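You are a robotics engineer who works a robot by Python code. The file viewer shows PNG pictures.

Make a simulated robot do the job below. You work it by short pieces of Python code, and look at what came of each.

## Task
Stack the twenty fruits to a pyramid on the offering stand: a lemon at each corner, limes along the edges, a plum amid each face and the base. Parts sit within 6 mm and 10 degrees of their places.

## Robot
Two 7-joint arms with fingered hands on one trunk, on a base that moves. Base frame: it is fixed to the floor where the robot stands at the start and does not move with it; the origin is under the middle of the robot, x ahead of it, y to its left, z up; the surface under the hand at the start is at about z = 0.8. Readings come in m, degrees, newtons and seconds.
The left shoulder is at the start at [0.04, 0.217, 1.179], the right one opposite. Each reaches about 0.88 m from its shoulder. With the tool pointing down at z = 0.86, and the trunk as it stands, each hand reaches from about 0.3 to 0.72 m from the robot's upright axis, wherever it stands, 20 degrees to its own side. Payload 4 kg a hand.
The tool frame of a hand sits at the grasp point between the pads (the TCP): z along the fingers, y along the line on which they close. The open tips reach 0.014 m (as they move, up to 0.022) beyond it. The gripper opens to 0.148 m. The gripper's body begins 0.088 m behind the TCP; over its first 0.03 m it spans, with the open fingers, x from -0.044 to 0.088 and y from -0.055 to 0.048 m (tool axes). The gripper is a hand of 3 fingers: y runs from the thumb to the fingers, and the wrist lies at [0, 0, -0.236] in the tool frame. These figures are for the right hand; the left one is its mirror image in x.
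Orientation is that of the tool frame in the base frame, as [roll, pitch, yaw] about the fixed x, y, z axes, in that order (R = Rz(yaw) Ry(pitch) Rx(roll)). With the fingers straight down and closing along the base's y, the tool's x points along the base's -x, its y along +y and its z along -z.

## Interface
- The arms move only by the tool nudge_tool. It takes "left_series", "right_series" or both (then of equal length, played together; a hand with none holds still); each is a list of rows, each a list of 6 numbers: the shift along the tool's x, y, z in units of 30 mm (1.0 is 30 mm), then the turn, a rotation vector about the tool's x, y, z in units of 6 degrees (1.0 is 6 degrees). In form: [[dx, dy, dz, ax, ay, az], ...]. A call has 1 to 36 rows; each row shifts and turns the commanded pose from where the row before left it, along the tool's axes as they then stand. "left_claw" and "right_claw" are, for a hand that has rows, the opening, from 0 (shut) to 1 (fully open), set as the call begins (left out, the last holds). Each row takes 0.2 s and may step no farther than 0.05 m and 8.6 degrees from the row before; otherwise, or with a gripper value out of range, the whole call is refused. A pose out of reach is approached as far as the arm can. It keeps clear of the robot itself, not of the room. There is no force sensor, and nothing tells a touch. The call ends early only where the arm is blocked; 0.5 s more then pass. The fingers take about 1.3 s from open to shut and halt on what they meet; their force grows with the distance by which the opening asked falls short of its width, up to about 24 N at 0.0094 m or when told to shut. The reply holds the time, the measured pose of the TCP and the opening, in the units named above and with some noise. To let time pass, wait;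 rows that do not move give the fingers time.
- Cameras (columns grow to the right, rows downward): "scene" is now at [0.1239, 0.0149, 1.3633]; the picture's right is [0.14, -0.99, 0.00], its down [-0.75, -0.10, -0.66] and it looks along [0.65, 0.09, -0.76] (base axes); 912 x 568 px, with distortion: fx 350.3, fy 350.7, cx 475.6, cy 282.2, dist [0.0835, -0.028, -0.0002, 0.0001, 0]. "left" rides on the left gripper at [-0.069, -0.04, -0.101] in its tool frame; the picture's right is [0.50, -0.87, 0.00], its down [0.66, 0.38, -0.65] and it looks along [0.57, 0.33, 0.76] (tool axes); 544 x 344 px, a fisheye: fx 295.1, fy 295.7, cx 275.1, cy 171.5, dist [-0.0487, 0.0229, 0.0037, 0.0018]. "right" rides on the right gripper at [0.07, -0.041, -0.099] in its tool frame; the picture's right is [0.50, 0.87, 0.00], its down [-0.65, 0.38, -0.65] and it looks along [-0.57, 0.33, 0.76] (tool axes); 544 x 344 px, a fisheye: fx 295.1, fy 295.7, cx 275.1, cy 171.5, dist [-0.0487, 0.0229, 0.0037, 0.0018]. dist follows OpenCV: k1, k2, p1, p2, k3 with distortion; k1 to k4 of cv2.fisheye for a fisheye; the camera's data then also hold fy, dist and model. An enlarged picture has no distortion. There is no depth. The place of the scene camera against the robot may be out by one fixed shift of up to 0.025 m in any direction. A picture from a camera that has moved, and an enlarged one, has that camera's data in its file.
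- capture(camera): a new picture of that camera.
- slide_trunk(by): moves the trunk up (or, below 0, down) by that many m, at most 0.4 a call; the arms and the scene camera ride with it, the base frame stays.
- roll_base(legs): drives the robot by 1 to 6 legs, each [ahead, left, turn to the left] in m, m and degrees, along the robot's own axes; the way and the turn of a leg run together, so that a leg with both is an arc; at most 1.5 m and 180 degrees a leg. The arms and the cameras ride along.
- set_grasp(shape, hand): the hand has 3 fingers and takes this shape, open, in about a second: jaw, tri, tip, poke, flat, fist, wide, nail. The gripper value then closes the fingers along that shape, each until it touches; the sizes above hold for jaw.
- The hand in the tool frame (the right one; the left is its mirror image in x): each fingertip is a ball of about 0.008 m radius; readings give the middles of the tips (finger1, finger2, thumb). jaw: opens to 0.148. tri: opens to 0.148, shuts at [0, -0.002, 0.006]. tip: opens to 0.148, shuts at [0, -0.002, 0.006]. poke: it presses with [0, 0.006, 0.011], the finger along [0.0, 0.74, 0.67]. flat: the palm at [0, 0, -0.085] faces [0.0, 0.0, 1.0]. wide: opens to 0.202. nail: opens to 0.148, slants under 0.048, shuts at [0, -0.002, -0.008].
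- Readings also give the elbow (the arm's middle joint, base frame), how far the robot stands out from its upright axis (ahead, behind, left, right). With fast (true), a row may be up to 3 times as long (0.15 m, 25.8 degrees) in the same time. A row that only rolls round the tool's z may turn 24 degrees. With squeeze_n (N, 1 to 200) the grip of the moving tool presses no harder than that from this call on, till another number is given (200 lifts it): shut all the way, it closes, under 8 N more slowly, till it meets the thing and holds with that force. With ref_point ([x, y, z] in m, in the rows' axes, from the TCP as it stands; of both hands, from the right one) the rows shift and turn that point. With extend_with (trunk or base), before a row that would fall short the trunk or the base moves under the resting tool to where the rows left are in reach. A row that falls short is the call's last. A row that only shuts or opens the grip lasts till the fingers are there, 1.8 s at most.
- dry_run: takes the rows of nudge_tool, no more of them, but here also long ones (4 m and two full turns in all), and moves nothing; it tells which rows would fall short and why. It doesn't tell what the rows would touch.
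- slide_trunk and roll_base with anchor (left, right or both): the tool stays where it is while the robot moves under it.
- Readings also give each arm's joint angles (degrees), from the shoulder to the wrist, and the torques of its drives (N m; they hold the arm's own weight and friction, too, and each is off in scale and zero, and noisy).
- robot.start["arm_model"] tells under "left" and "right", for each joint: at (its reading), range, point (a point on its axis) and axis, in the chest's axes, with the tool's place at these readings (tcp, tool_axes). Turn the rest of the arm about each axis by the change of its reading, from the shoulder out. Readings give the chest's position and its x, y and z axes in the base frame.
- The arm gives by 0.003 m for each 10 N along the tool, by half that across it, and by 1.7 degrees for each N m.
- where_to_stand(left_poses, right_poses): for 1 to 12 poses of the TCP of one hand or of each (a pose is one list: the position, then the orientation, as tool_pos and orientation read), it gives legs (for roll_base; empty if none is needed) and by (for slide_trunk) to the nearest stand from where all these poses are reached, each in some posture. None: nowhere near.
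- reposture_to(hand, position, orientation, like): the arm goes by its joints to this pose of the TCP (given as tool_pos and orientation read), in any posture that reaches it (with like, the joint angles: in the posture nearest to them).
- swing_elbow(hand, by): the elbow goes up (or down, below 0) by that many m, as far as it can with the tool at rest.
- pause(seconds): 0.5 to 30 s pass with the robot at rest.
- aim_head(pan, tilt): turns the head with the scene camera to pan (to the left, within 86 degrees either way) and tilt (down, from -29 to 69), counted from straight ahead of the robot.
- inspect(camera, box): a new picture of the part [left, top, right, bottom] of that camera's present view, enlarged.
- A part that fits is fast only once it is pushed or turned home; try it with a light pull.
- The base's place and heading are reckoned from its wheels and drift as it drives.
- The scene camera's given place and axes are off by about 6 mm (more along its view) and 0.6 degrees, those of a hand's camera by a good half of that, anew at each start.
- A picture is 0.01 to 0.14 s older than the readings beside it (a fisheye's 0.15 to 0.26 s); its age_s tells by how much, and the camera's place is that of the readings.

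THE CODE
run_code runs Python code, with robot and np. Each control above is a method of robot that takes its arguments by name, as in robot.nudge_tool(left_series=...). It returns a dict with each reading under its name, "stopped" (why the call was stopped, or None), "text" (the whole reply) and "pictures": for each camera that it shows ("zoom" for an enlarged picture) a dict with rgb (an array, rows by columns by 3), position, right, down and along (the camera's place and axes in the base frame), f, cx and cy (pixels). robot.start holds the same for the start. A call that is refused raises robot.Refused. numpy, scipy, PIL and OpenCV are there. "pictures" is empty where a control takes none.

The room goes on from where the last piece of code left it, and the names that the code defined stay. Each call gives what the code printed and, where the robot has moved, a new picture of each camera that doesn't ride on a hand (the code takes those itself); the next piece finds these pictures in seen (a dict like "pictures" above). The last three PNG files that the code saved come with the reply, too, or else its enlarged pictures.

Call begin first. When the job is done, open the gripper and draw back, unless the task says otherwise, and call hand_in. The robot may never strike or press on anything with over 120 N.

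Request:
begin()

```text
The code runs in /workdir/runs/start0.
time: 0.0
left_tool_pos: [0.4393, 0.466, 1.1407]
left_orientation: [-179.9, 0.0, 179.9]
left_gripper_width: 0.1476
left_shape: jaw
left_fingertips: [[-0.0709, 0.0412, 0.0066], [0.0708, 0.0415, 0.0063], [-0.0006, -0.0815, 0.0055]]
left_joint angles: [106.3, -6.5, 74.6, 88.4, -55.1, -136.3, 54.6]
left_joint torques: [17.22, -2.63, -6.44, -0.45, -0.09, -0.19, 0.2]
left_elbow: [0.3873, 0.2055, 1.2881]
right_tool_pos: [0.3819, 0.0278, 1.1122]
right_orientation: [-180.0, -0.1, 179.9]
right_gripper_width: 0.1482
right_shape: jaw
right_fingertips: [[0.0703, 0.0411, 0.0061], [-0.0712, 0.0409, 0.006], [-0.0003, -0.0819, 0.0062]]
right_joint angles: [120.2, 10.1, -94.0, 103.8, -92.7, 102.3, 149.5]
right_joint torques: [15.29, 2.31, 4.53, -2.35, 0.05, 0.05, -0.01]
right_elbow: [0.3582, -0.2514, 1.3612]
trunk travel left (down, up): [-0.35, 0.156]
robot x, y, heading: [-0.0007, 0.0025, 0.1]
stands out: [0.534, 0.276, 0.527, 0.304]
chest position: [0.0058, 0.0018, 1.179]
chest axes: [[1.0, 0.0, -0.0047], [0.0, 1.0, -0.0009], [0.0047, 0.0009, 1.0]]
head pan, tilt: [7.9, 48.8]
at 0 s; pictures: scene
```

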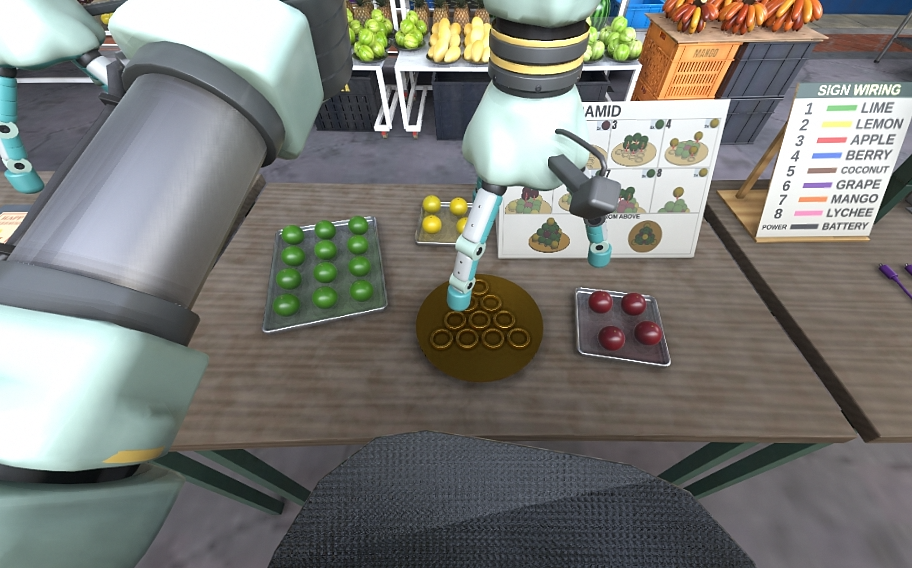

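```python
import numpy as np, cv2, json
from PIL import Image
print(robot.start.keys())
print(robot.start['arm_model'])
print({k:v for k,v in robot.start['pictures']['scene'].items() if k!='rgb'})
r=robot.inspect(camera='scene', box=[490,90,740,270])
Image.fromarray(r['pictures']['zoom']['rgb']).save('a.png')
print(r['text'])
r=robot.capture(camera='right'); Image.fromarray(r['pictures']['right']['rgb']).save('b.png')
print({k:v for k,v in r['pictures']['right'].items() if k!='rgb'})
r=robot.capture(camera='left'); Image.fromarray(r['pictures']['left']['rgb']).save('c.png')
```

```text
dict_keys(['stopped', 'text', 'time', 'left_tool_pos', 'left_orientation', 'left_gripper_width', 'left_shape', 'left_fingertips', 'left_joint angles', 'left_joint torques', 'left_elbow', 'right_tool_pos', 'right_orientation', 'right_gripper_width', 'right_shape', 'right_fingertips', 'right_joint angles', 'right_joint torques', 'right_elbow', 'trunk travel left (down, up)', 'robot x, y, heading', 'stands out', 'chest position', 'chest axes', 'head pan, tilt', 'pictures', 'arm_model'])
{'left': {'at': [106.31, -6.52, 74.61, 88.44, -55.06, -136.26, 54.59], 'range': [[-66.0, 170.0], [-23.0, 147.0], [-147.0, 147.0], [2.0, 144.0], [-164.0, 164.0], [-164.0, 164.0], [-172.0, 172.0]], 'point': [[0.0345, 0.1453, 0.0011], [0.0345, 0.2155, 0.0012], [0.1388, 0.203, 0.0322], [0.3832, 0.2027, 0.1133], [0.4166, 0.2833, 0.1477], [0.427, 0.4635, 0.2033], [0.4275, 0.4636, 0.1483]], 'axis': [[0.0, -1.0, -0.0009], [-0.2854, -0.0009, 0.9584], [-0.9522, 0.1139, -0.2834], [-0.304, -0.2646, 0.9152], [-0.0551, -0.9542, -0.2941], [0.4968, -0.7077, 0.5023], [-0.0075, -0.0022, 1.0]], 'slides': [False, False, False, False, False, False, False], 'tcp': [0.4288, 0.464, -0.0324], 'tool_axes': [[-1.0, 0.0018, -0.0075], [0.0017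, 1.0, 0.0023], [0.0075, 0.0022, -1.0]]}, 'right': {'at': [120.24, 10.12, -93.99, 103.83, -92.67, 102.25, 149.48], 'range': [[-66.0, 170.0], [-23.0, 147.0], [-147.0, 147.0], [2.0, 144.0], [-164.0, 164.0], [-164.0, 164.0], [-172.0, 172.0]], 'point': [[0.0345, -0.1475, 0.0009], [0.0345, -0.2176, 0.0008], [0.1274, -0.237, 0.0555], [0.3499, -0.2525, 0.1842], [0.374, -0.1621, 0.1909], [0.3699, 0.026, 0.1739], [0.3703, 0.0261, 0.1189]], 'axis': [[0.0, -1.0, -0.0009], [0.5077, 0.0008, -0.8615], [0.8481, -0.1762, 0.4996], [-0.4959, 0.0676, 0.8657], [-0.0218, 0.9957, -0.0903], [-0.7418, 0.4402, -0.506], [0.0084, 0.0009, -1.0]], 'slides': [False, False, False, False, False, False, False], 'tcp': [0.3719, 0.0262, -0.0618], 'tool_axes': [[-1.0, 0.0, -0.0084], [0.0, 1.0, 0.0009], [0.0084, 0.0009, -1.0]]}}
{'position': array([0.1239, 0.0149, 1.3633]), 'right': array([ 1.380e-01, -9.904e-01,  3.000e-04]), 'down': array([-0.7478, -0.1044, -0.6557]), 'along': array([ 0.6495,  0.0903, -0.755 ]), 'f': 350.3, 'cx': 475.6, 'cy': 282.2, 'fy': 350.7, 'dist': array([ 0.0835, -0.028 , -0.0002,  0.0001,  0.    ]), 'model': 'radial', 'age_s': 0.028}
3.24 times; it has an f, cx and cy of its own
{'position': array([ 0.3105, -0.0105,  1.2114]), 'right': array([-4.996e-01,  8.662e-01, -5.000e-04]), 'down': array([0.655 , 0.3782, 0.6542]), 'along': array([ 0.5668,  0.3265, -0.7564]), 'f': 295.1, 'cx': 275.1, 'cy': 171.5, 'fy': 295.7, 'dist': array([-0.0487,  0.0229,  0.0037,  0.0018]), 'model': 'fisheye', 'age_s': 0.193}
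at 0 s; pictures: a.png, b.png, c.png
```

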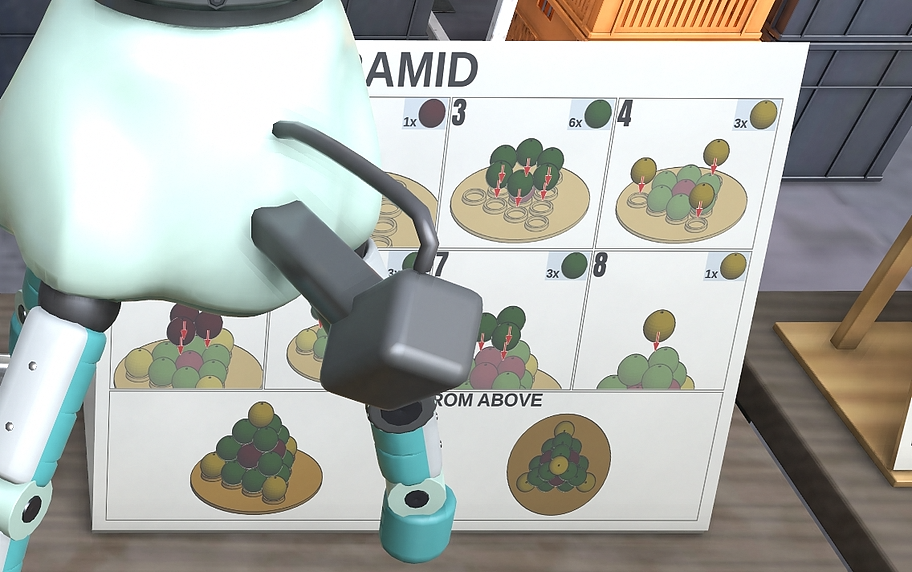

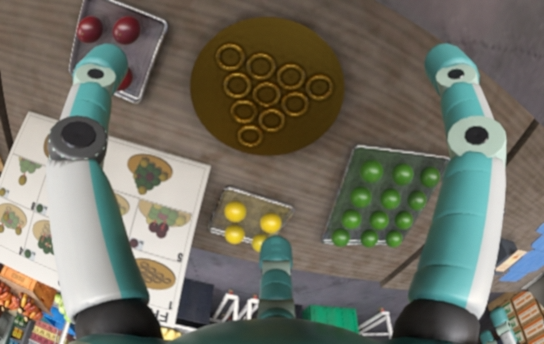

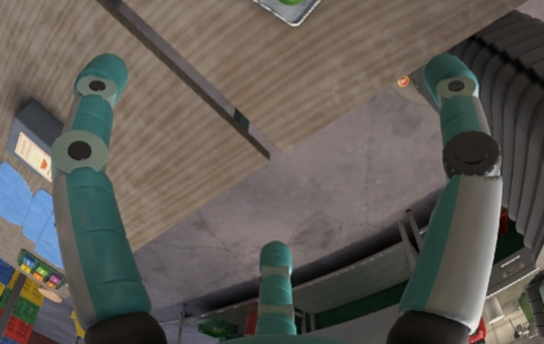

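```python
from scipy.spatial.transform import Rotation as Rot
def save(p,n): Image.fromarray(p['rgb']).save(n)
def zoom(cam,box,n=None):
    r=robot.inspect(camera=cam, box=[int(b) for b in box]); p=r['pictures']['zoom']
    if n: save(p,n)
    return p
z1=zoom('scene',[250,205,400,340],'a.png')
z2=zoom('scene',[405,265,555,390],'b.png')
z3=zoom('scene',[560,275,690,375],'c.png')
print({k:v for k,v in z1.items() if k!='rgb'}, z1['rgb'].shape)
```

```text
{'position': array([0.1239, 0.0149, 1.3633]), 'right': array([ 1.380e-01, -9.904e-01,  3.000e-04]), 'down': array([-0.7478, -0.1044, -0.6557]), 'along': array([ 0.6495,  0.0903, -0.755 ]), 'f': 1495.1, 'cx': 1084.2, 'cy': 326.4, 'age_s': 0.028} (572, 912, 3)
at 0 s; pictures: a.png, b.png, c.png
```

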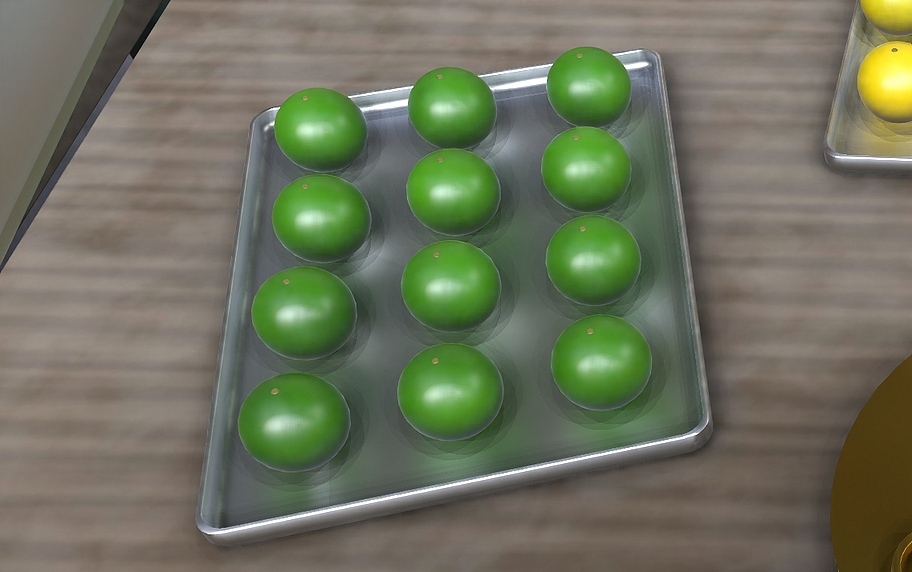

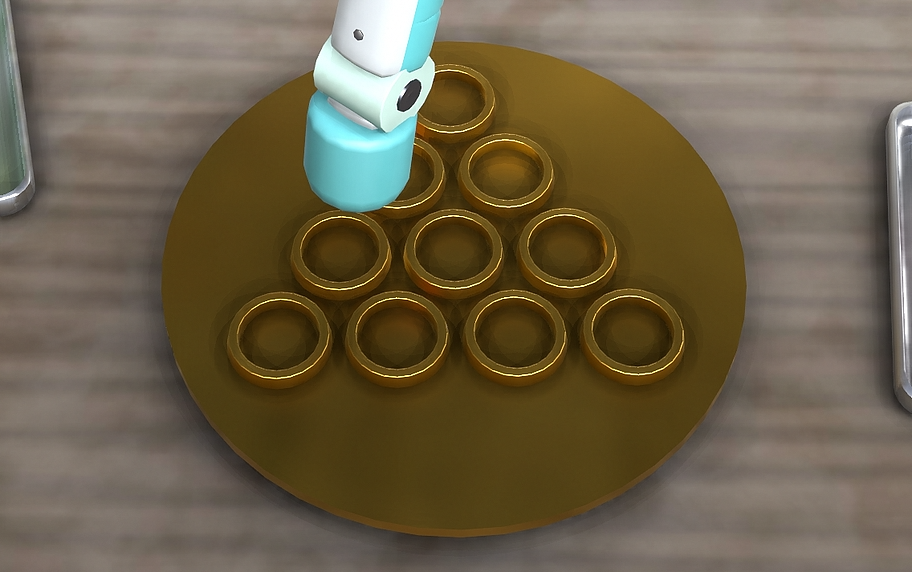

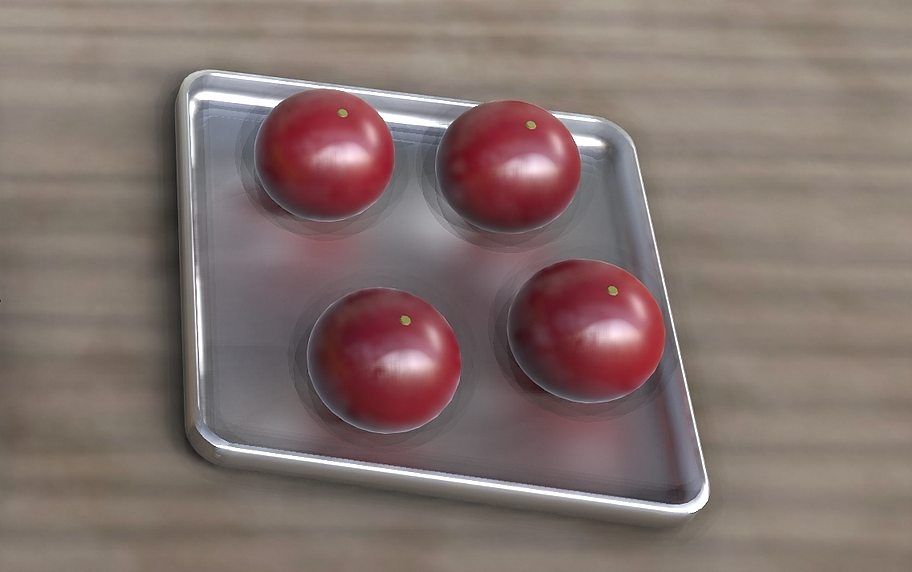

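```python
S={'r':robot.start}
def upd(r):
    if 'right_tool_pos' in r: S['r']=r
    return r
def pose(h,r=None):
    r=r or S['r']
    return np.array(r[h+'_tool_pos'],float), Rot.from_euler('xyz',r[h+'_orientation'],degrees=True)
def Rdown(yaw): # yaw=0: tool y along base +y
    return Rot.from_euler('z',yaw,degrees=True)*Rot.from_matrix(np.diag([-1,1,-1.]))
def mkrows(p0,R0,p1,R1,step=0.03,astep=6.0,n=None):
    p0=np.array(p0,float);p1=np.array(p1,float)
    rv=(R0.inv()*R1).as_rotvec()
    if n is None:
        n=int(max(1,np.ceil(np.linalg.norm(p1-p0)/step-1e-9),np.ceil(np.degrees(np.linalg.norm(rv))/astep-1e-9)))
    rows=[];R=R0
    for i in range(n):
        d=R.inv().apply((p1-p0)/n)/0.03
        rows.append([float(x) for x in list(d)+list(np.degrees(rv/n)/6)])
        R=R*Rot.from_rotvec(rv/n)
    return rows
def nudge(h,rows,claw=None,**kw):
    a={h+'_series':rows}
    if claw is not None: a[h+'_claw']=float(claw)
    a.update(kw)
    r=upd(robot.nudge_tool(**a))
    if r['stopped']: print('STOPPED',r['stopped'])
    return r
def show(h):
    r=S['r']; print(h,r[h+'_tool_pos'],r[h+'_orientation'],r[h+'_gripper_width'],r[h+'_joint angles'],'t',r['time'])
p,R=pose('right')
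rows=mkrows(p,R,[0.38,-0.28,1.11],Rdown(0))
print(robot.dry_run(right_series=rows)['text'])
r=nudge('right',rows); print(r['text']); print(r['pictures'].keys())
z=zoom('scene',[485,90,740,270],'a.png')
```

```text
every row is in reach
right fingertips at the last pose, as now bent (base frame): [[0.309, -0.24, 1.105], [0.451, -0.24, 1.105], [0.38, -0.363, 1.105]]
time: 3.6
left_tool_pos: [0.4401, 0.4644, 1.1405]
left_orientation: [180.0, -0.1, 179.9]
left_gripper_width: 0.1476
left_shape: jaw
left_fingertips: [[-0.0709, 0.0412, 0.0066], [0.0708, 0.0415, 0.0063], [-0.0006, -0.0815, 0.0055]]
left_joint angles: [106.3, -6.5, 74.7, 88.2, -55.1, -136.2, 54.8]
left_joint torques: [17.47, -3.13, -6.53, -0.42, -0.09, -0.19, 0.19]
left_elbow: [0.3873, 0.2055, 1.2881]
right_tool_pos: [0.3782, -0.2797, 1.1116]
right_orientation: [179.9, -0.1, 179.9]
right_gripper_width: 0.1482
right_shape: jaw
right_fingertips: [[0.0703, 0.0411, 0.0061], [-0.0712, 0.0409, 0.006], [-0.0003, -0.0819, 0.0062]]
right_joint angles: [131.6, 56.7, -109.1, 120.4, -100.6, 114.1, 113.0]
right_joint torques: [12.07, -5.48, 5.18, -1.67, 0.15, 0.19, -0.01]
right_elbow: [0.2134, -0.5042, 1.3191]
right joints allow a turn about the tool's z of: [60.0, -280.0]
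trunk travel left (down, up): [-0.35, 0.156]
robot x, y, heading: [-0.0007, 0.0025, 0.1]
stands out: [0.535, 0.276, 0.525, 0.579]
chest position: [0.0056, 0.0004, 1.179]
chest axes: [[1.0, 0.0, -0.0042], [0.0, 1.0, 0.0005], [0.0042, -0.0005, 1.0]]
head pan, tilt: [7.9, 48.8]
dict_keys([])
at 4 s; pictures: scene, a.png
```

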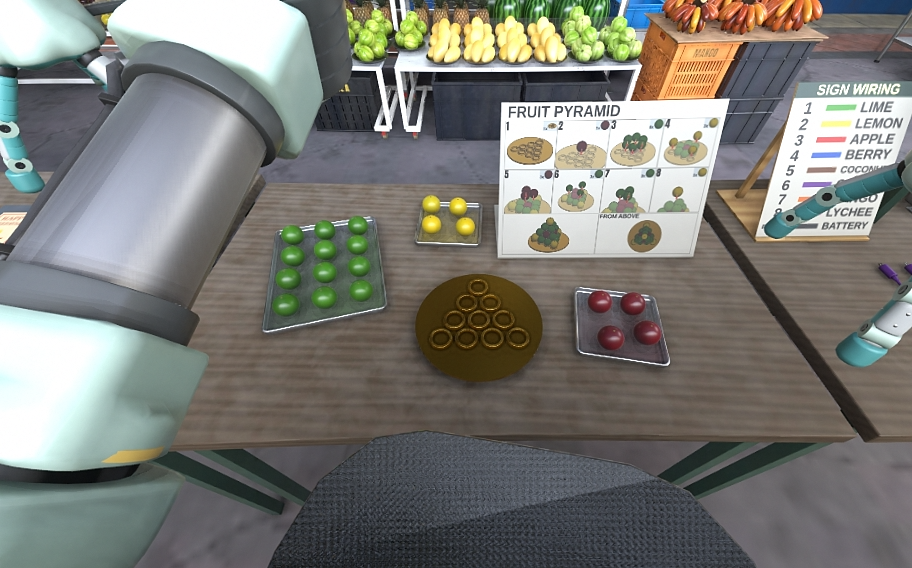

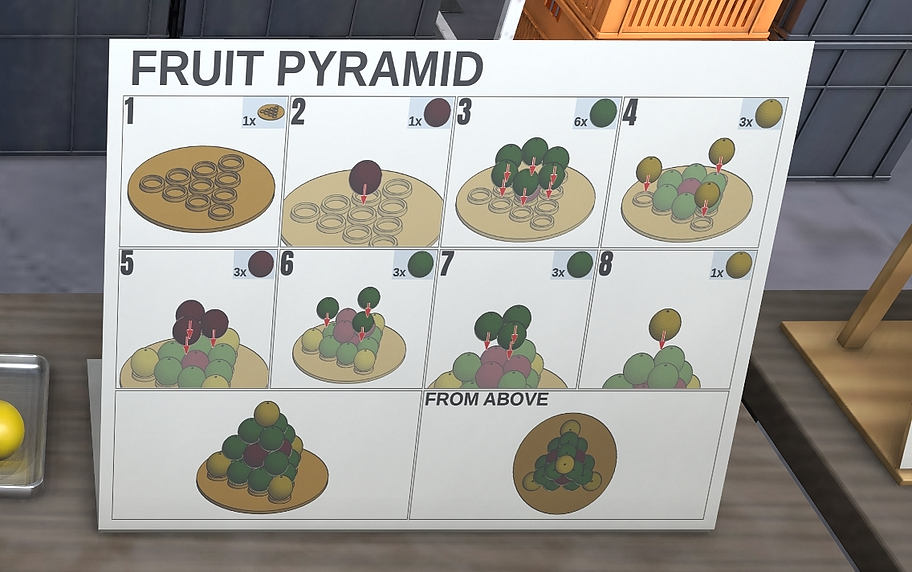

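```python
def camR(p): 
    M=np.array([p['right'],p['down'],p['along']]).T
    u,s,vt=np.linalg.svd(M); return u@vt
def Kof(p): return np.array([[p['f'],0,p['cx']],[0,p.get('fy',p['f']),p['cy']],[0,0,1.]])
def undist(p,uv):
    uv=np.array(uv,float).reshape(-1,1,2)
    if 'dist' in p and p.get('model')=='fisheye':
        n=cv2.fisheye.undistortPoints(uv,Kof(p),np.array(p['dist'],float))
    elif 'dist' in p:
        n=cv2.undistortPoints(uv,Kof(p),np.array(p['dist'],float))
    else:
        n=cv2.undistortPoints(uv,Kof(p),None)
    n=n.reshape(-1,2); d=np.c_[n,np.ones(len(n))]
    return d/np.linalg.norm(d,axis=1,keepdims=True)
def rays(p,uv): return undist(p,uv)@camR(p).T
def onz(p,uv,z):
    d=rays(p,uv); t=(z-p['position'][2])/d[:,2]
    return p['position']+d*t[:,None]
def projc(p,Xc):
    Xc=np.array(Xc,float).reshape(-1,1,3)
    if 'dist' in p and p.get('model')=='fisheye':
        uv,_=cv2.fisheye.projectPoints(Xc,np.zeros(3),np.zeros(3),Kof(p),np.array(p['dist'],float))
    else:
        uv,_=cv2.projectPoints(Xc,np.zeros(3),np.zeros(3),Kof(p),np.array(p['dist'],float) if 'dist' in p else None)
    return uv.reshape(-1,2)
def proj(p,X):
    X=np.array(X,float).reshape(-1,3)
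    return projc(p,(X-p['position'])@camR(p))
sc=seen['scene']
print({k:v for k,v in sc.items() if k!='rgb'})
rings_px=[(280,335),(398,333),(515,333),(634,333),(340,248),(453,249),(567,248),(395,174),(506,171),(446,98)]
RG=onz(z2,rings_px,0.815); print(RG.round(4))
print(np.linalg.norm(RG[0]-RG[3])/3,np.linalg.norm(RG[0]-RG[9])/3,np.linalg.norm(RG[9]-RG[3])/3)
print(onz(z1,[(294,422),(450,391),(601,362),(304,312),(450,285),(593,260),(321,217),(453,191),(586,168),(321,128),(452,108),(588,87)],0.825).round(4))
print(onz(z3,[(325,154),(508,166),(384,360),(586,331)],0.825).round(4))
print(onz(sc,[(431,204),(458,207),(432,225),(465,227)],0.825).round(4))
print(onz(sc,[(497,257),(694,257),(250,445),(855,440),(265,182)],0.8).round(3))
d=rays(z1,[(551,362),(652,362)]); print(np.arccos(d[0]@d[1])*np.linalg.norm(onz(z1,[(601,362)],0.825)-z1['position']))
d=rays(z3,[(307,360),(461,360)]); print(np.arccos(d[0]@d[1])*np.linalg.norm(onz(z3,[(384,360)],0.825)-z1['position']))
z4=zoom('scene',[400,180,510,260],'a.png')
```

```text
{'position': array([0.1233, 0.013 , 1.3631]), 'right': array([ 0.138 , -0.9904, -0.0011]), 'down': array([-0.7475, -0.1035, -0.6562]), 'along': array([ 0.6498,  0.0914, -0.7546]), 'f': 350.3, 'cx': 475.6, 'cy': 282.2, 'fy': 350.7, 'dist': array([ 0.0835, -0.028 , -0.0002,  0.0001,  0.    ]), 'model': 'radial', 'age_s': 0.054}
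[[ 0.4542  0.123   0.815 ]
 [ 0.4616  0.0769  0.815 ]
 [ 0.468   0.0311  0.815 ]
 [ 0.4745 -0.0156  0.815 ]
 [ 0.4986  0.1069  0.815 ]
 [ 0.5046  0.0607  0.815 ]
 [ 0.5116  0.0142  0.815 ]
 [ 0.5397  0.0904  0.815 ]
 [ 0.5479  0.0435  0.815 ]
 [ 0.585   0.0745  0.815 ]]
0.046676757610392895 0.04650573477908668 0.04751751162680346
[[0.481  0.4249 0.825 ]
 [0.5077 0.3625 0.825 ]
 [0.5339 0.2998 0.825 ]
 [0.5442 0.452  0.825 ]
 [0.5706 0.3898 0.825 ]
 [0.5965 0.3266 0.825 ]
 [0.6063 0.4743 0.825 ]
 [0.6337 0.4156 0.825 ]
 [0.6599 0.3536 0.825 ]
 [0.6703 0.5061 0.825 ]
 [0.6957 0.443  0.825 ]
 [0.7229 0.3757 0.825 ]]
[[ 0.5704 -0.1653  0.825 ]
 [ 0.5737 -0.2255  0.825 ]
 [ 0.4905 -0.1761  0.825 ]
 [ 0.5101 -0.2399  0.825 ]]
[[0.8285 0.2249 0.825 ]
 [0.8261 0.1558 0.825 ]
 [0.7497 0.2049 0.825 ]
 [0.7535 0.1266 0.825 ]]
[[ 0.69   0.044  0.8  ]
 [ 0.747 -0.386  0.8  ]
 [ 0.247  0.367  0.8  ]
 [ 0.381 -0.512  0.8  ]
 [ 0.888  0.7    0.8  ]]
0.04489620664934837
0.04464229880428062
at 4 s; pictures: a.png
```

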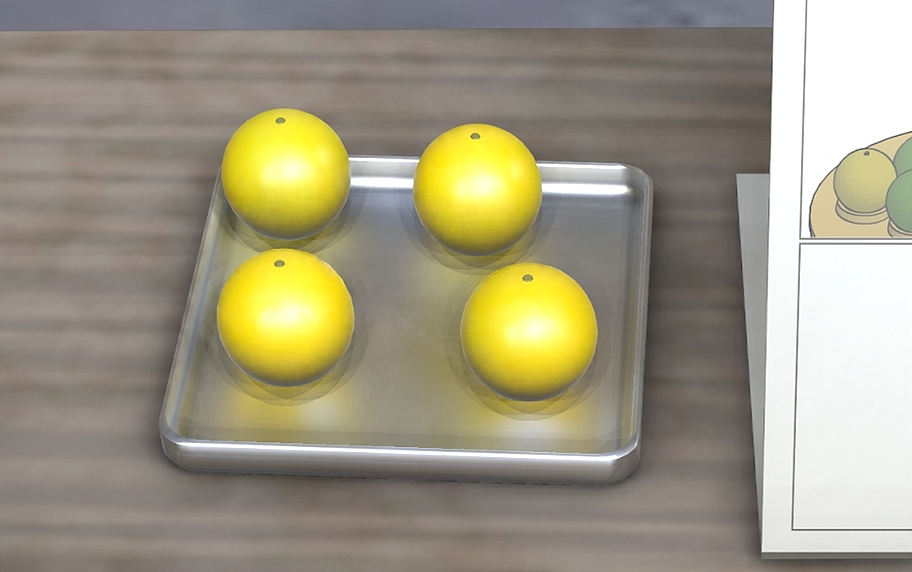

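```python
p,R=pose('right')
r=nudge('right',mkrows(p,R,[0.42,-0.12,1.12],Rdown(0)))
Z=[[0,0,0,0,0,0]]
for c in [0.6,0.45,0.35,0.3,0.25]:
    r=nudge('right',Z,claw=c); print(c,r['right_gripper_width'],r['right_fingertips'],r['time'])
r=nudge('right',Z,claw=0.3)
r=robot.capture(camera='right'); save(r['pictures']['right'],'b.png')
sc=robot.capture(camera='scene')['pictures']['scene']
u=proj(sc,pose('right')[0])[0]; print(u)
zoom('scene',[u[0]-110,u[1]-110,u[0]+110,u[1]+40],'a.png');
```

```text
0.6 0.0889 [[0.0448, 0.026, 0.0055], [-0.0449, 0.0254, 0.0053], [0.0004, -0.0534, 0.0066]] 8.2
0.45 0.0658 [[0.0343, 0.0217, 0.0049], [-0.0346, 0.0209, 0.0056], [0.0004, -0.0404, 0.0068]] 9.5
0.35 0.0506 [[0.029, 0.0174, 0.0064], [-0.0283, 0.017, 0.006], [0.0001, -0.0338, 0.0055]] 10.7
0.3 0.0419 [[0.0245, 0.0139, 0.0053], [-0.0239, 0.0133, 0.0051], [0.0003, -0.0293, 0.006]] 11.4
0.25 0.0355 [[0.0213, 0.0125, 0.006], [-0.022, 0.0128, 0.0067], [0.001, -0.0256, 0.0057]] 12.2
[646.24438796 234.42415751]
at 13 s; pictures: scene, b.png, a.png
```

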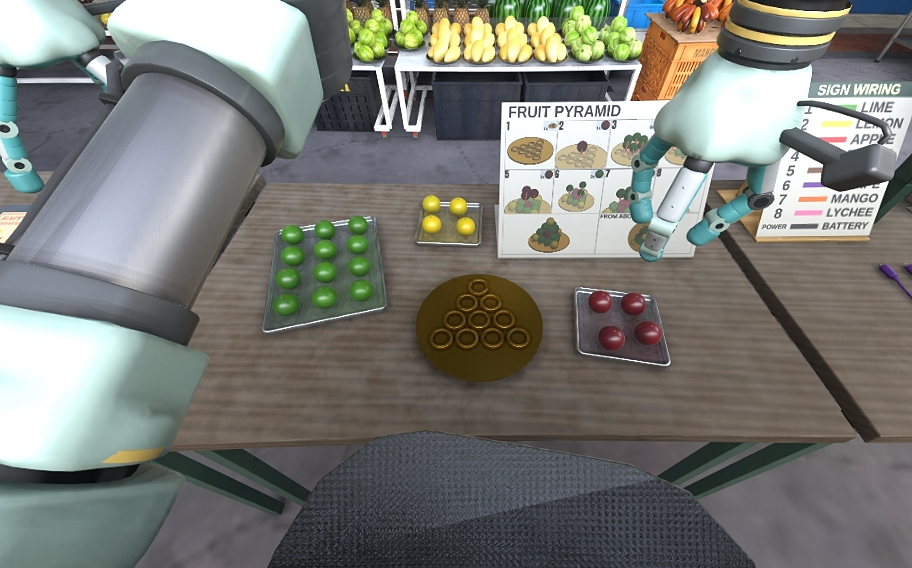

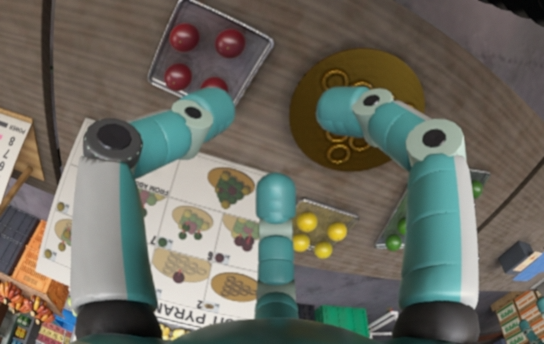

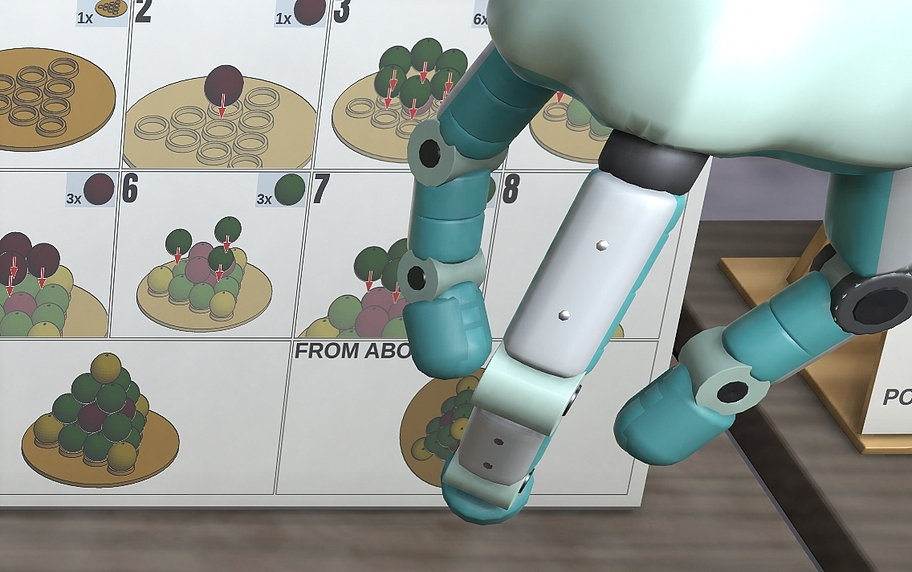

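```python
ims=[];ims2=[]
for sh in ['tri','tip','nail']:
    r=upd(robot.set_grasp(shape=sh,hand='right'))
    for c in [0.4,0.3]:
        r=nudge('right',Z,claw=c); print(sh,c,r['right_gripper_width'],r['right_fingertips'],r['time'])
    robot.pause(seconds=0.5)
    ims.append(robot.capture(camera='right')['pictures']['right']['rgb'])
    ims2.append(zoom('scene',[u[0]-60,u[1]-110,u[0]+150,u[1]+40])['rgb'])
Image.fromarray(np.vstack(ims)).save('a.png')
Image.fromarray(np.vstack(ims2)).save('b.png')
```

```text
tri 0.4 0.0577 [[0.0323, 0.0184, 0.0063], [-0.032, 0.0186, 0.0057], [-0.0001, -0.037, 0.006]] 16.1
tri 0.3 0.043 [[0.0249, 0.0148, 0.0061], [-0.0247, 0.0135, 0.0056], [0.0009, -0.0299, 0.0055]] 17.2
tip 0.4 0.0563 [[0.028, 0.0151, 0.0051], [-0.028, 0.0165, 0.0043], [-0.0002, -0.0364, 0.0053]] 21.0
tip 0.3 0.0446 [[0.0258, 0.0146, 0.0052], [-0.0255, 0.0148, 0.0061], [0.0003, -0.0293, 0.0063]] 22.3
nail 0.4 0.0586 [[0.032, 0.0187, -0.0022], [-0.0317, 0.018, -0.0019], [0.0002, -0.038, -0.0012]] 26.2
nail 0.3 0.0467 [[0.0252, 0.0145, -0.009], [-0.0259, 0.0157, -0.0091], [-0.0006, -0.0304, -0.0086]] 27.7
at 28 s; pictures: scene, a.png, b.png
```

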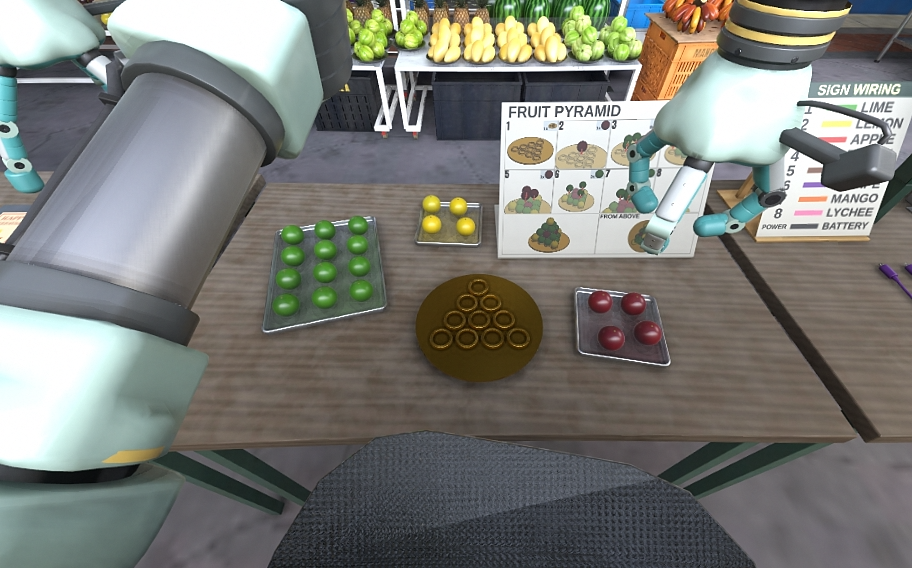

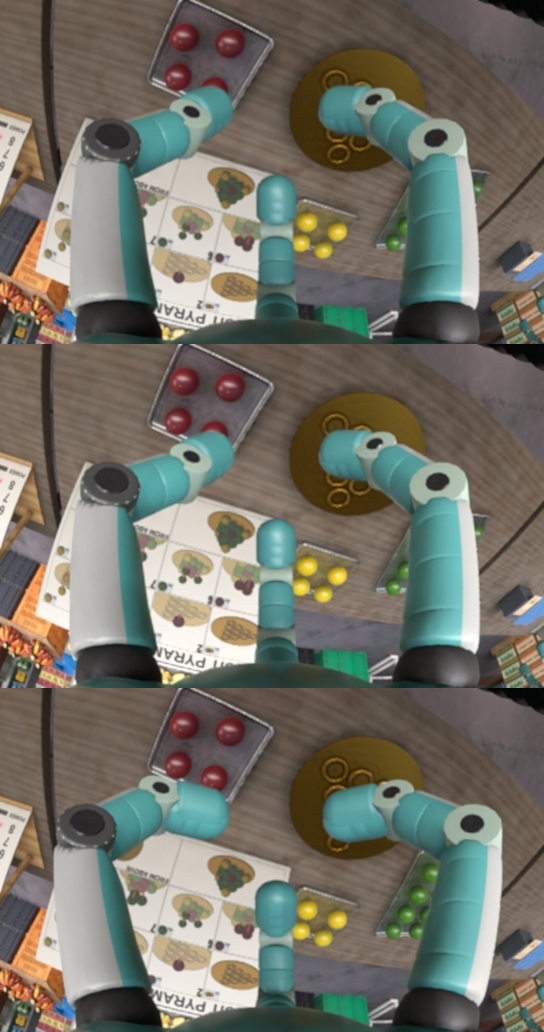

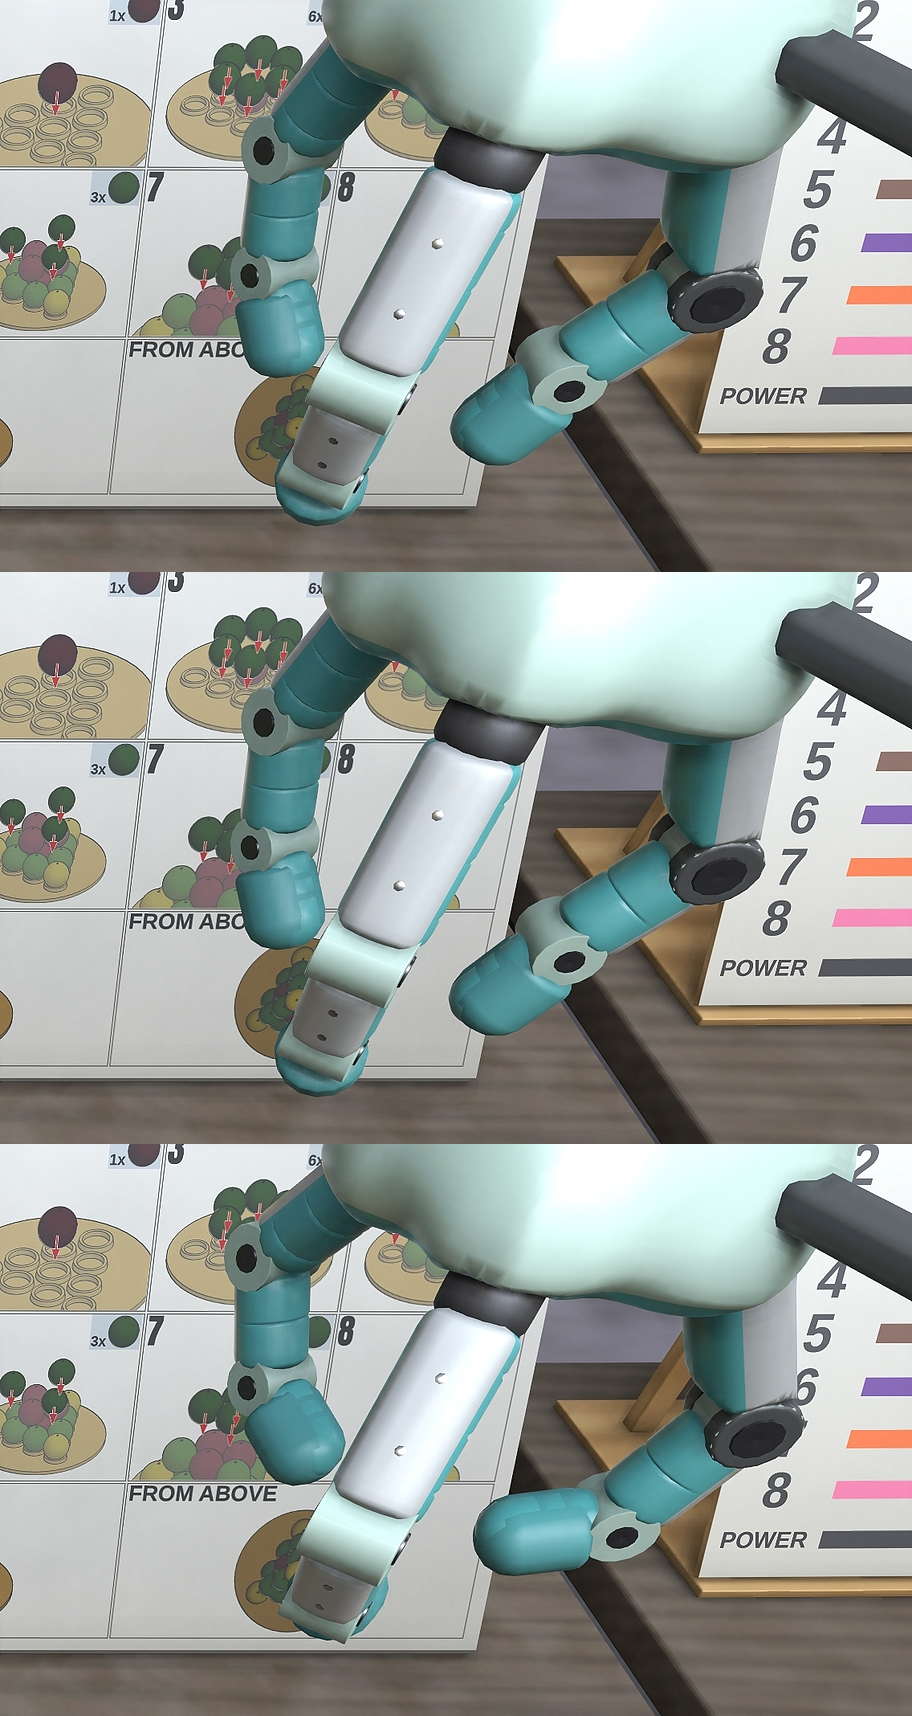

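```python
r=upd(robot.set_grasp(shape='jaw',hand='right'))
p,R=pose('right')
pt=np.array([0.47,-0.04,1.17])
los=pt-sc['position']; los/=np.linalg.norm(los)
xt=-los; yt=np.cross([0,0,-1],xt); yt/=np.linalg.norm(yt); zt=np.cross(xt,yt)
Rt=Rot.from_matrix(np.array([xt,yt,zt]).T); print(Rt.as_matrix().round(2))
rows=mkrows(p,R,pt,Rt)
print(robot.dry_run(right_series=rows)['text'])
```

```text
[[-0.87  0.15 -0.48]
 [ 0.13  0.99  0.07]
 [ 0.48  0.   -0.88]]
every row is in reach
right fingertips at the last pose, as now bent (base frame): [[0.413, 0.009, 1.199], [0.535, -0.01, 1.131], [0.454, -0.12, 1.165]]
at 29 s; pictures: scene
```

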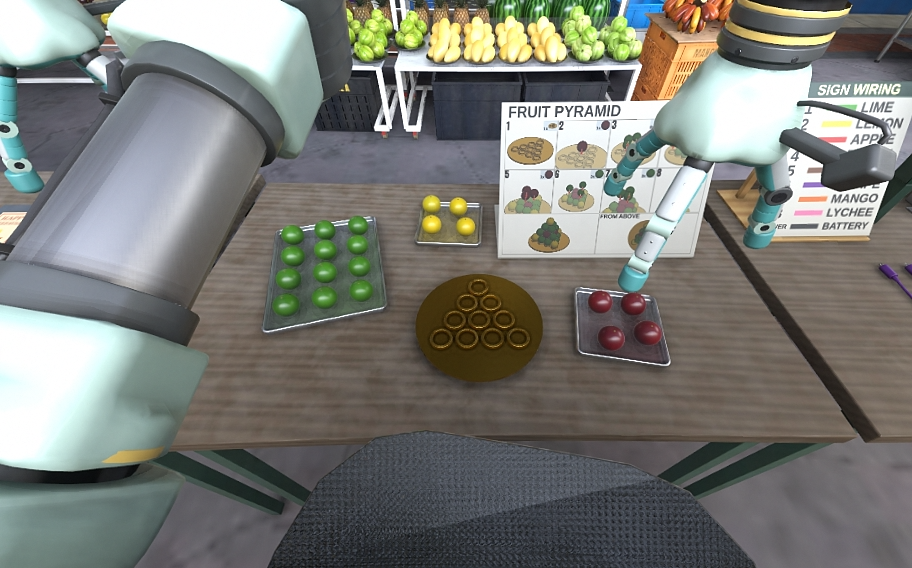

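```python
r=nudge('right',rows,claw=0.31)
upd(robot.pause(seconds=0.5)); show('right'); print(S['r']['right_fingertips'])
sc=robot.capture(camera='scene')['pictures']['scene']
u=proj(sc,pose('right')[0])[0]; print(u)
zf=zoom('scene',[u[0]-90,u[1]-110,u[0]+130,u[1]+30],'a.png'); print({k:v for k,v in zf.items() if k!='rgb'})
pf=pose('right'); tipsf=S['r']['right_fingertips']
```

```text
right [0.4689, -0.042, 1.1704] [-179.9, -28.6, 170.9] 0.0456 [119.9, 8.0, -111.4, 58.5, -85.5, 138.7, 96.0] t 32.3
[[0.026, 0.0155, 0.0056], [-0.0274, 0.0147, 0.0059], [0.0001, -0.0313, 0.0057]]
[577.00442045 159.21341735]
{'position': array([0.1244, 0.0147, 1.3629]), 'right': array([ 0.138 , -0.9904,  0.    ]), 'down': array([-0.748 , -0.1043, -0.6554]), 'along': array([ 0.6492,  0.0904, -0.7553]), 'f': 1472.7, 'cx': -37.8, 'cy': 950.2, 'age_s': 0.051}
at 32 s; pictures: scene, a.png
```

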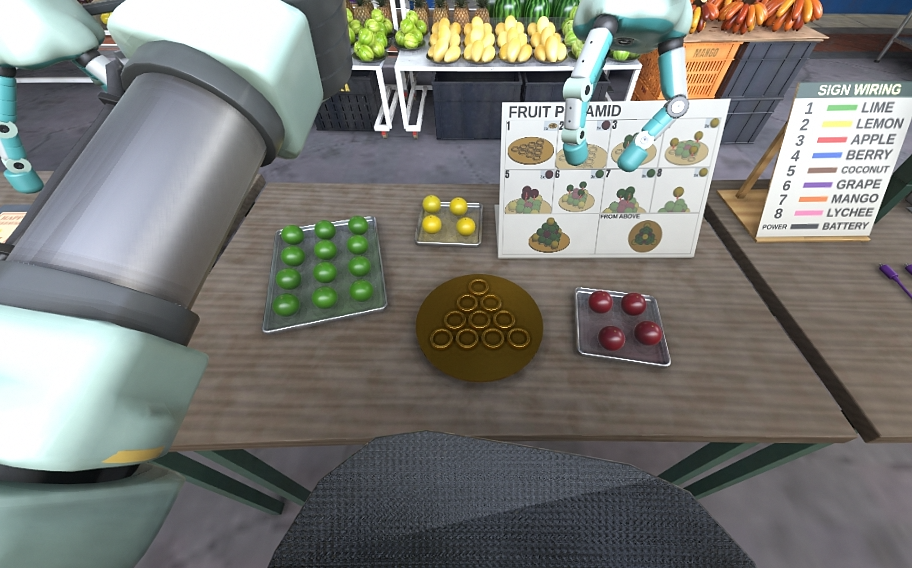

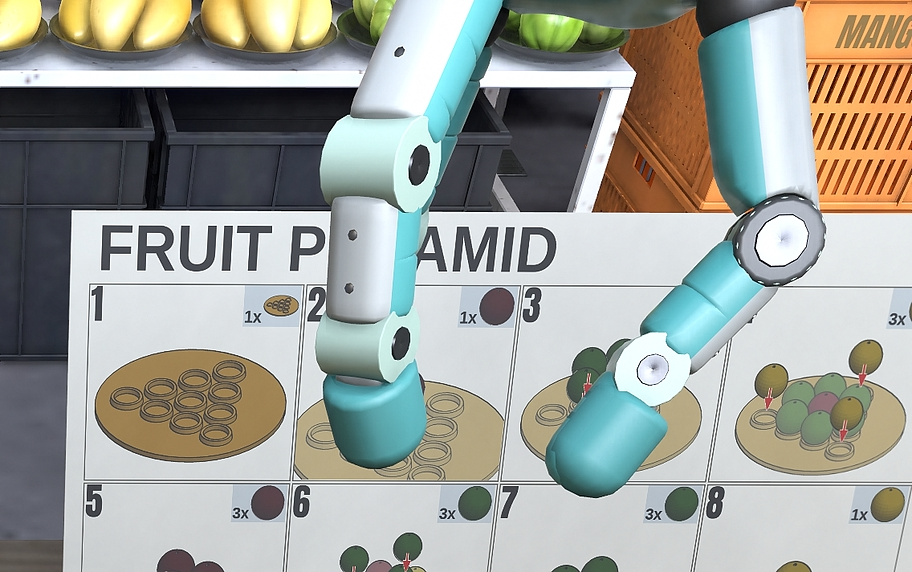

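```python
def ontool(p,uv,P,x=0):
    d=P[1].inv().apply(rays(p,uv)); o=P[1].inv().apply(p['position']-P[0])
    t=(x-o[0])/d[:,0]; return o+d*t[:,None]
pts={'tipend':(556,480),'tipin':(546,458),'tipbot':(590,497),'back1':(625,484),'back2':(667,428),'in1':(555,438),'in2':(603,386),'DIP':(653,369),'PIP':(783,239),'DIPback':(680,395),'PIPback':(820,262),'base':(748,20)}
for k,v in pts.items(): print(k,(ontool(zf,[v],pf)[0]*1000).round(1))
print(proj(zf,pf[0]+pf[1].apply(tipsf)))
```

```text
tipend [  0.  -42.3   2.6]
tipin [  0.  -38.7  -1.9]
tipbot [  0.  -51.    5.3]
back1 [  0.  -57.9   1.2]
back2 [  0.  -63.5 -12.4]
in1 [  0.  -39.5  -6.7]
in2 [  0.  -47.  -19.5]
DIP [  0.  -56.8 -24.6]
PIP [  0.  -75.7 -54.4]
DIPback [  0.  -64.2 -19.9]
PIPback [  0.  -84.7 -50.8]
base [  0.  -55.5 -95.3]
[[309.49877051 457.32438369]
 [320.65908281 455.93881349]
 [505.75227749 485.8739191 ]]
at 32 s; pictures: none, as the robot has not moved
```

```python
p,R=pose('right')
r=nudge('right',mkrows(p,R,[0.40,-0.25,1.12],Rdown(0)),claw=1)
print(robot.where_to_stand(left_poses=[[0.83,0.22,0.83,180,0,180],[0.83,0.15,0.83,180,0,180],[0.72,0.38,0.83,180,0,180],[0.67,0.5,0.83,180,0,180],[0.45,0.06,0.84,180,0,180]])['text'])
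r=robot.aim_head(pan=0,tilt=69); upd(r); print(r['pictures'].keys())
```

```text
legs: [[0.075, 0.225, 0.0], [0.0, 0.0, -60.0]]
by: -0.2
dict_keys([])
at 36 s; pictures: scene
```

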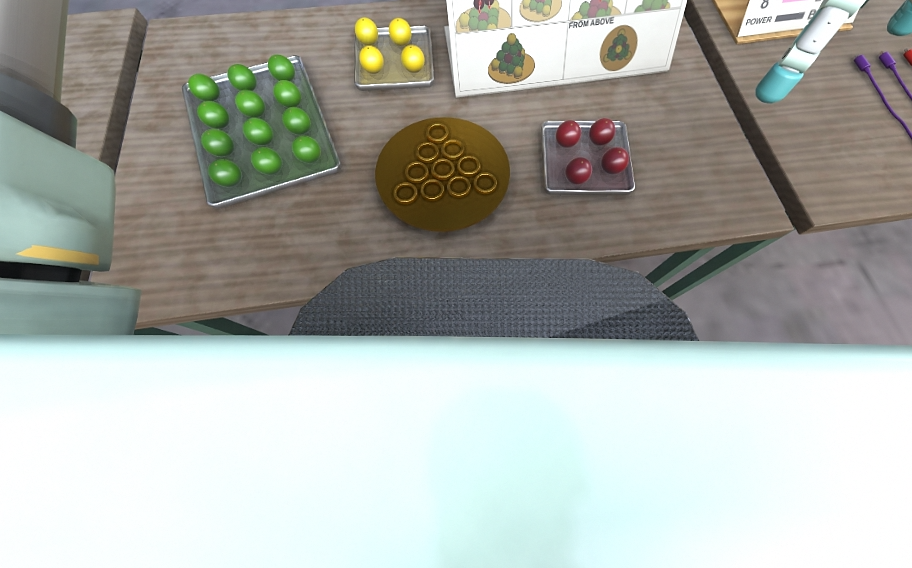

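```python
from scipy.ndimage import map_coordinates, gaussian_filter
from scipy.optimize import least_squares
upd(robot.aim_head(pan=8,tilt=49))
RAD=0.0225
def chroma(rgb,kind):
    a=rgb.astype(float); r,g,b=a[...,0],a[...,1],a[...,2]; s=r+g+b+30
    if kind=='lime': return (g-np.maximum(r,b))/s*3
    if kind=='lemon': return (np.minimum(r,g)-b)/s*2
    if kind=='plum': return (r-np.maximum(g,b))/s*2
def fit_sphere(p,dc,ang,kind,search=0.3,nd=90,tol_px=0.8,vis=None):
    # dc: unit dir in camera frame; returns dir, half angle, inlier frac
    C=gaussian_filter(chroma(p['rgb'],kind),0.8); H,W=C.shape
    rng=np.random.default_rng(0)
    for it in range(2):
        e1=np.cross(dc,[0,1,0]);e1/=np.linalg.norm(e1);e2=np.cross(dc,e1)
        th=np.linspace(0,2*np.pi,nd,endpoint=False); aa=ang*np.linspace(1-search,1+search,121)
        D=np.cos(aa)[None,:,None]*dc+np.sin(aa)[None,:,None]*(np.cos(th)[:,None,None]*e1+np.sin(th)[:,None,None]*e2)
        uv=projc(p,D.reshape(-1,3)).reshape(nd,-1,2)
        ok=(uv[...,0]>1).all(1)&(uv[...,0]<W-2).all(1)&(uv[...,1]>1).all(1)&(uv[...,1]<H-2).all(1)
        V=map_coordinates(C,[uv[...,1],uv[...,0]],order=1,mode='nearest')
        G=-np.gradient(V,axis=1); G[:,:2]=0;G[:,-2:]=0
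        k=G.argmax(1); pxstep=np.linalg.norm(uv[:,1]-uv[:,0],axis=1)
        st=G[np.arange(nd),k]/pxstep
        ok&=st>0.025
        if ok.sum()<12: return None
        E=D[np.arange(nd),k][ok]; tol=tol_px/p['f']; best=None
        for _ in range(300):
            i=rng.choice(len(E),3,replace=False)
            try: n=np.linalg.solve(E[i],np.ones(3))
            except: continue
            nn=np.linalg.norm(n)
            if nn<=1: continue
            a=np.arccos(1/nn)
            if abs(a/ang-1)>0.2: continue
            inl=np.abs(np.arccos(np.clip(E@n/nn,-1,1))-a)<tol
            if best is None or inl.sum()>best.sum(): best=inl
        if best is None or best.sum()<8: return None
        for _ in range(2):
            n=np.linalg.lstsq(E[best],np.ones(best.sum()),rcond=None)[0]; nn=np.linalg.norm(n); a=np.arccos(min(1,1/nn))
            best=np.abs(np.arccos(np.clip(E@n/nn,-1,1))-a)<tol
            if best.sum()<6: return None
        dc=n/nn; ang=a; search=0.12
    if vis is not None:
        for q in projc(p,E[best]): cv2.circle(vis,(int(round(q[0])),int(round(q[1]))),1,(255,0,255),-1)
    return dc,ang,best.sum()/nd
def blobs(p,kind,minarea=40):
    C=gaussian_filter(chroma(p['rgb'],kind),1); m=(C>{'lime':0.4,'lemon':0.45,'plum':0.35}[kind]).astype(np.uint8)
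    m=cv2.morphologyEx(m,cv2.MORPH_CLOSE,np.ones((3,3)))
    n,l,st,ce=cv2.connectedComponentsWithStats(m)
    return [(ce[i],st[i,4]) for i in range(1,n) if st[i,4]>minarea]
F0={}
for i,x in enumerate(onz(z1,[(294,422),(450,391),(601,362),(304,312),(450,285),(593,260),(321,217),(453,191),(586,168),(321,128),(452,108),(588,87)],0.825)): F0['lime%d'%i]=x
for i,x in enumerate(onz(z3,[(325,154),(508,166),(384,360),(586,331)],0.825)): F0['plum%d'%i]=x
for i,x in enumerate(onz(z4,[(286,174),(477,189),(286,316),(529,331)],0.825)): F0['lemon%d'%i]=x
def kindof(n): return n.rstrip('0123456789')
out=[]
for z,k in [(z1,'lime'),(z3,'plum'),(z4,'lemon')]:
    vis=z['rgb'].copy()
    for n,x in F0.items():
        if kindof(n)!=k: continue
        c=(x-z['position'])@camR(z); d=np.linalg.norm(c)
        f=fit_sphere(z,c/d,np.arcsin(RAD/d),k,vis=vis)
        print(n,x.round(4),round(np.sin(f[1])*d*2000,2),round(f[2],2))
    out.append(vis)
Image.fromarray(np.vstack(out)).save('a.png')
```

```text
lime0 [0.481  0.4249 0.825 ] 43.0 0.86
lime1 [0.5077 0.3625 0.825 ] 43.26 0.94
lime2 [0.5339 0.2998 0.825 ] 43.46 0.89
lime3 [0.5442 0.452  0.825 ] 43.45 0.86
lime4 [0.5706 0.3898 0.825 ] 43.48 0.87
lime5 [0.5965 0.3266 0.825 ] 43.39 0.94
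lime6 [0.6063 0.4743 0.825 ] 43.59 0.89
lime7 [0.6337 0.4156 0.825 ] 43.74 0.86
lime8 [0.6599 0.3536 0.825 ] 43.57 0.86
lime9 [0.6703 0.5061 0.825 ] 43.74 0.93
lime10 [0.6957 0.443  0.825 ] 44.09 0.87
lime11 [0.7229 0.3757 0.825 ] 43.96 0.89
plum0 [ 0.5704 -0.1653  0.825 ] 43.9 0.53
plum1 [ 0.5737 -0.2255  0.825 ] 42.61 0.54
plum2 [ 0.4905 -0.1761  0.825 ] 42.31 0.52
plum3 [ 0.5101 -0.2399  0.825 ] 43.9 0.51
lemon0 [0.8267 0.2236 0.825 ] 43.8 0.72
lemon1 [0.8274 0.1561 0.825 ] 43.66 0.7
lemon2 [0.7517 0.2068 0.825 ] 43.92 0.66
lemon3 [0.7551 0.1263 0.825 ] 43.55 0.8
at 37 s; pictures: scene, a.png
```

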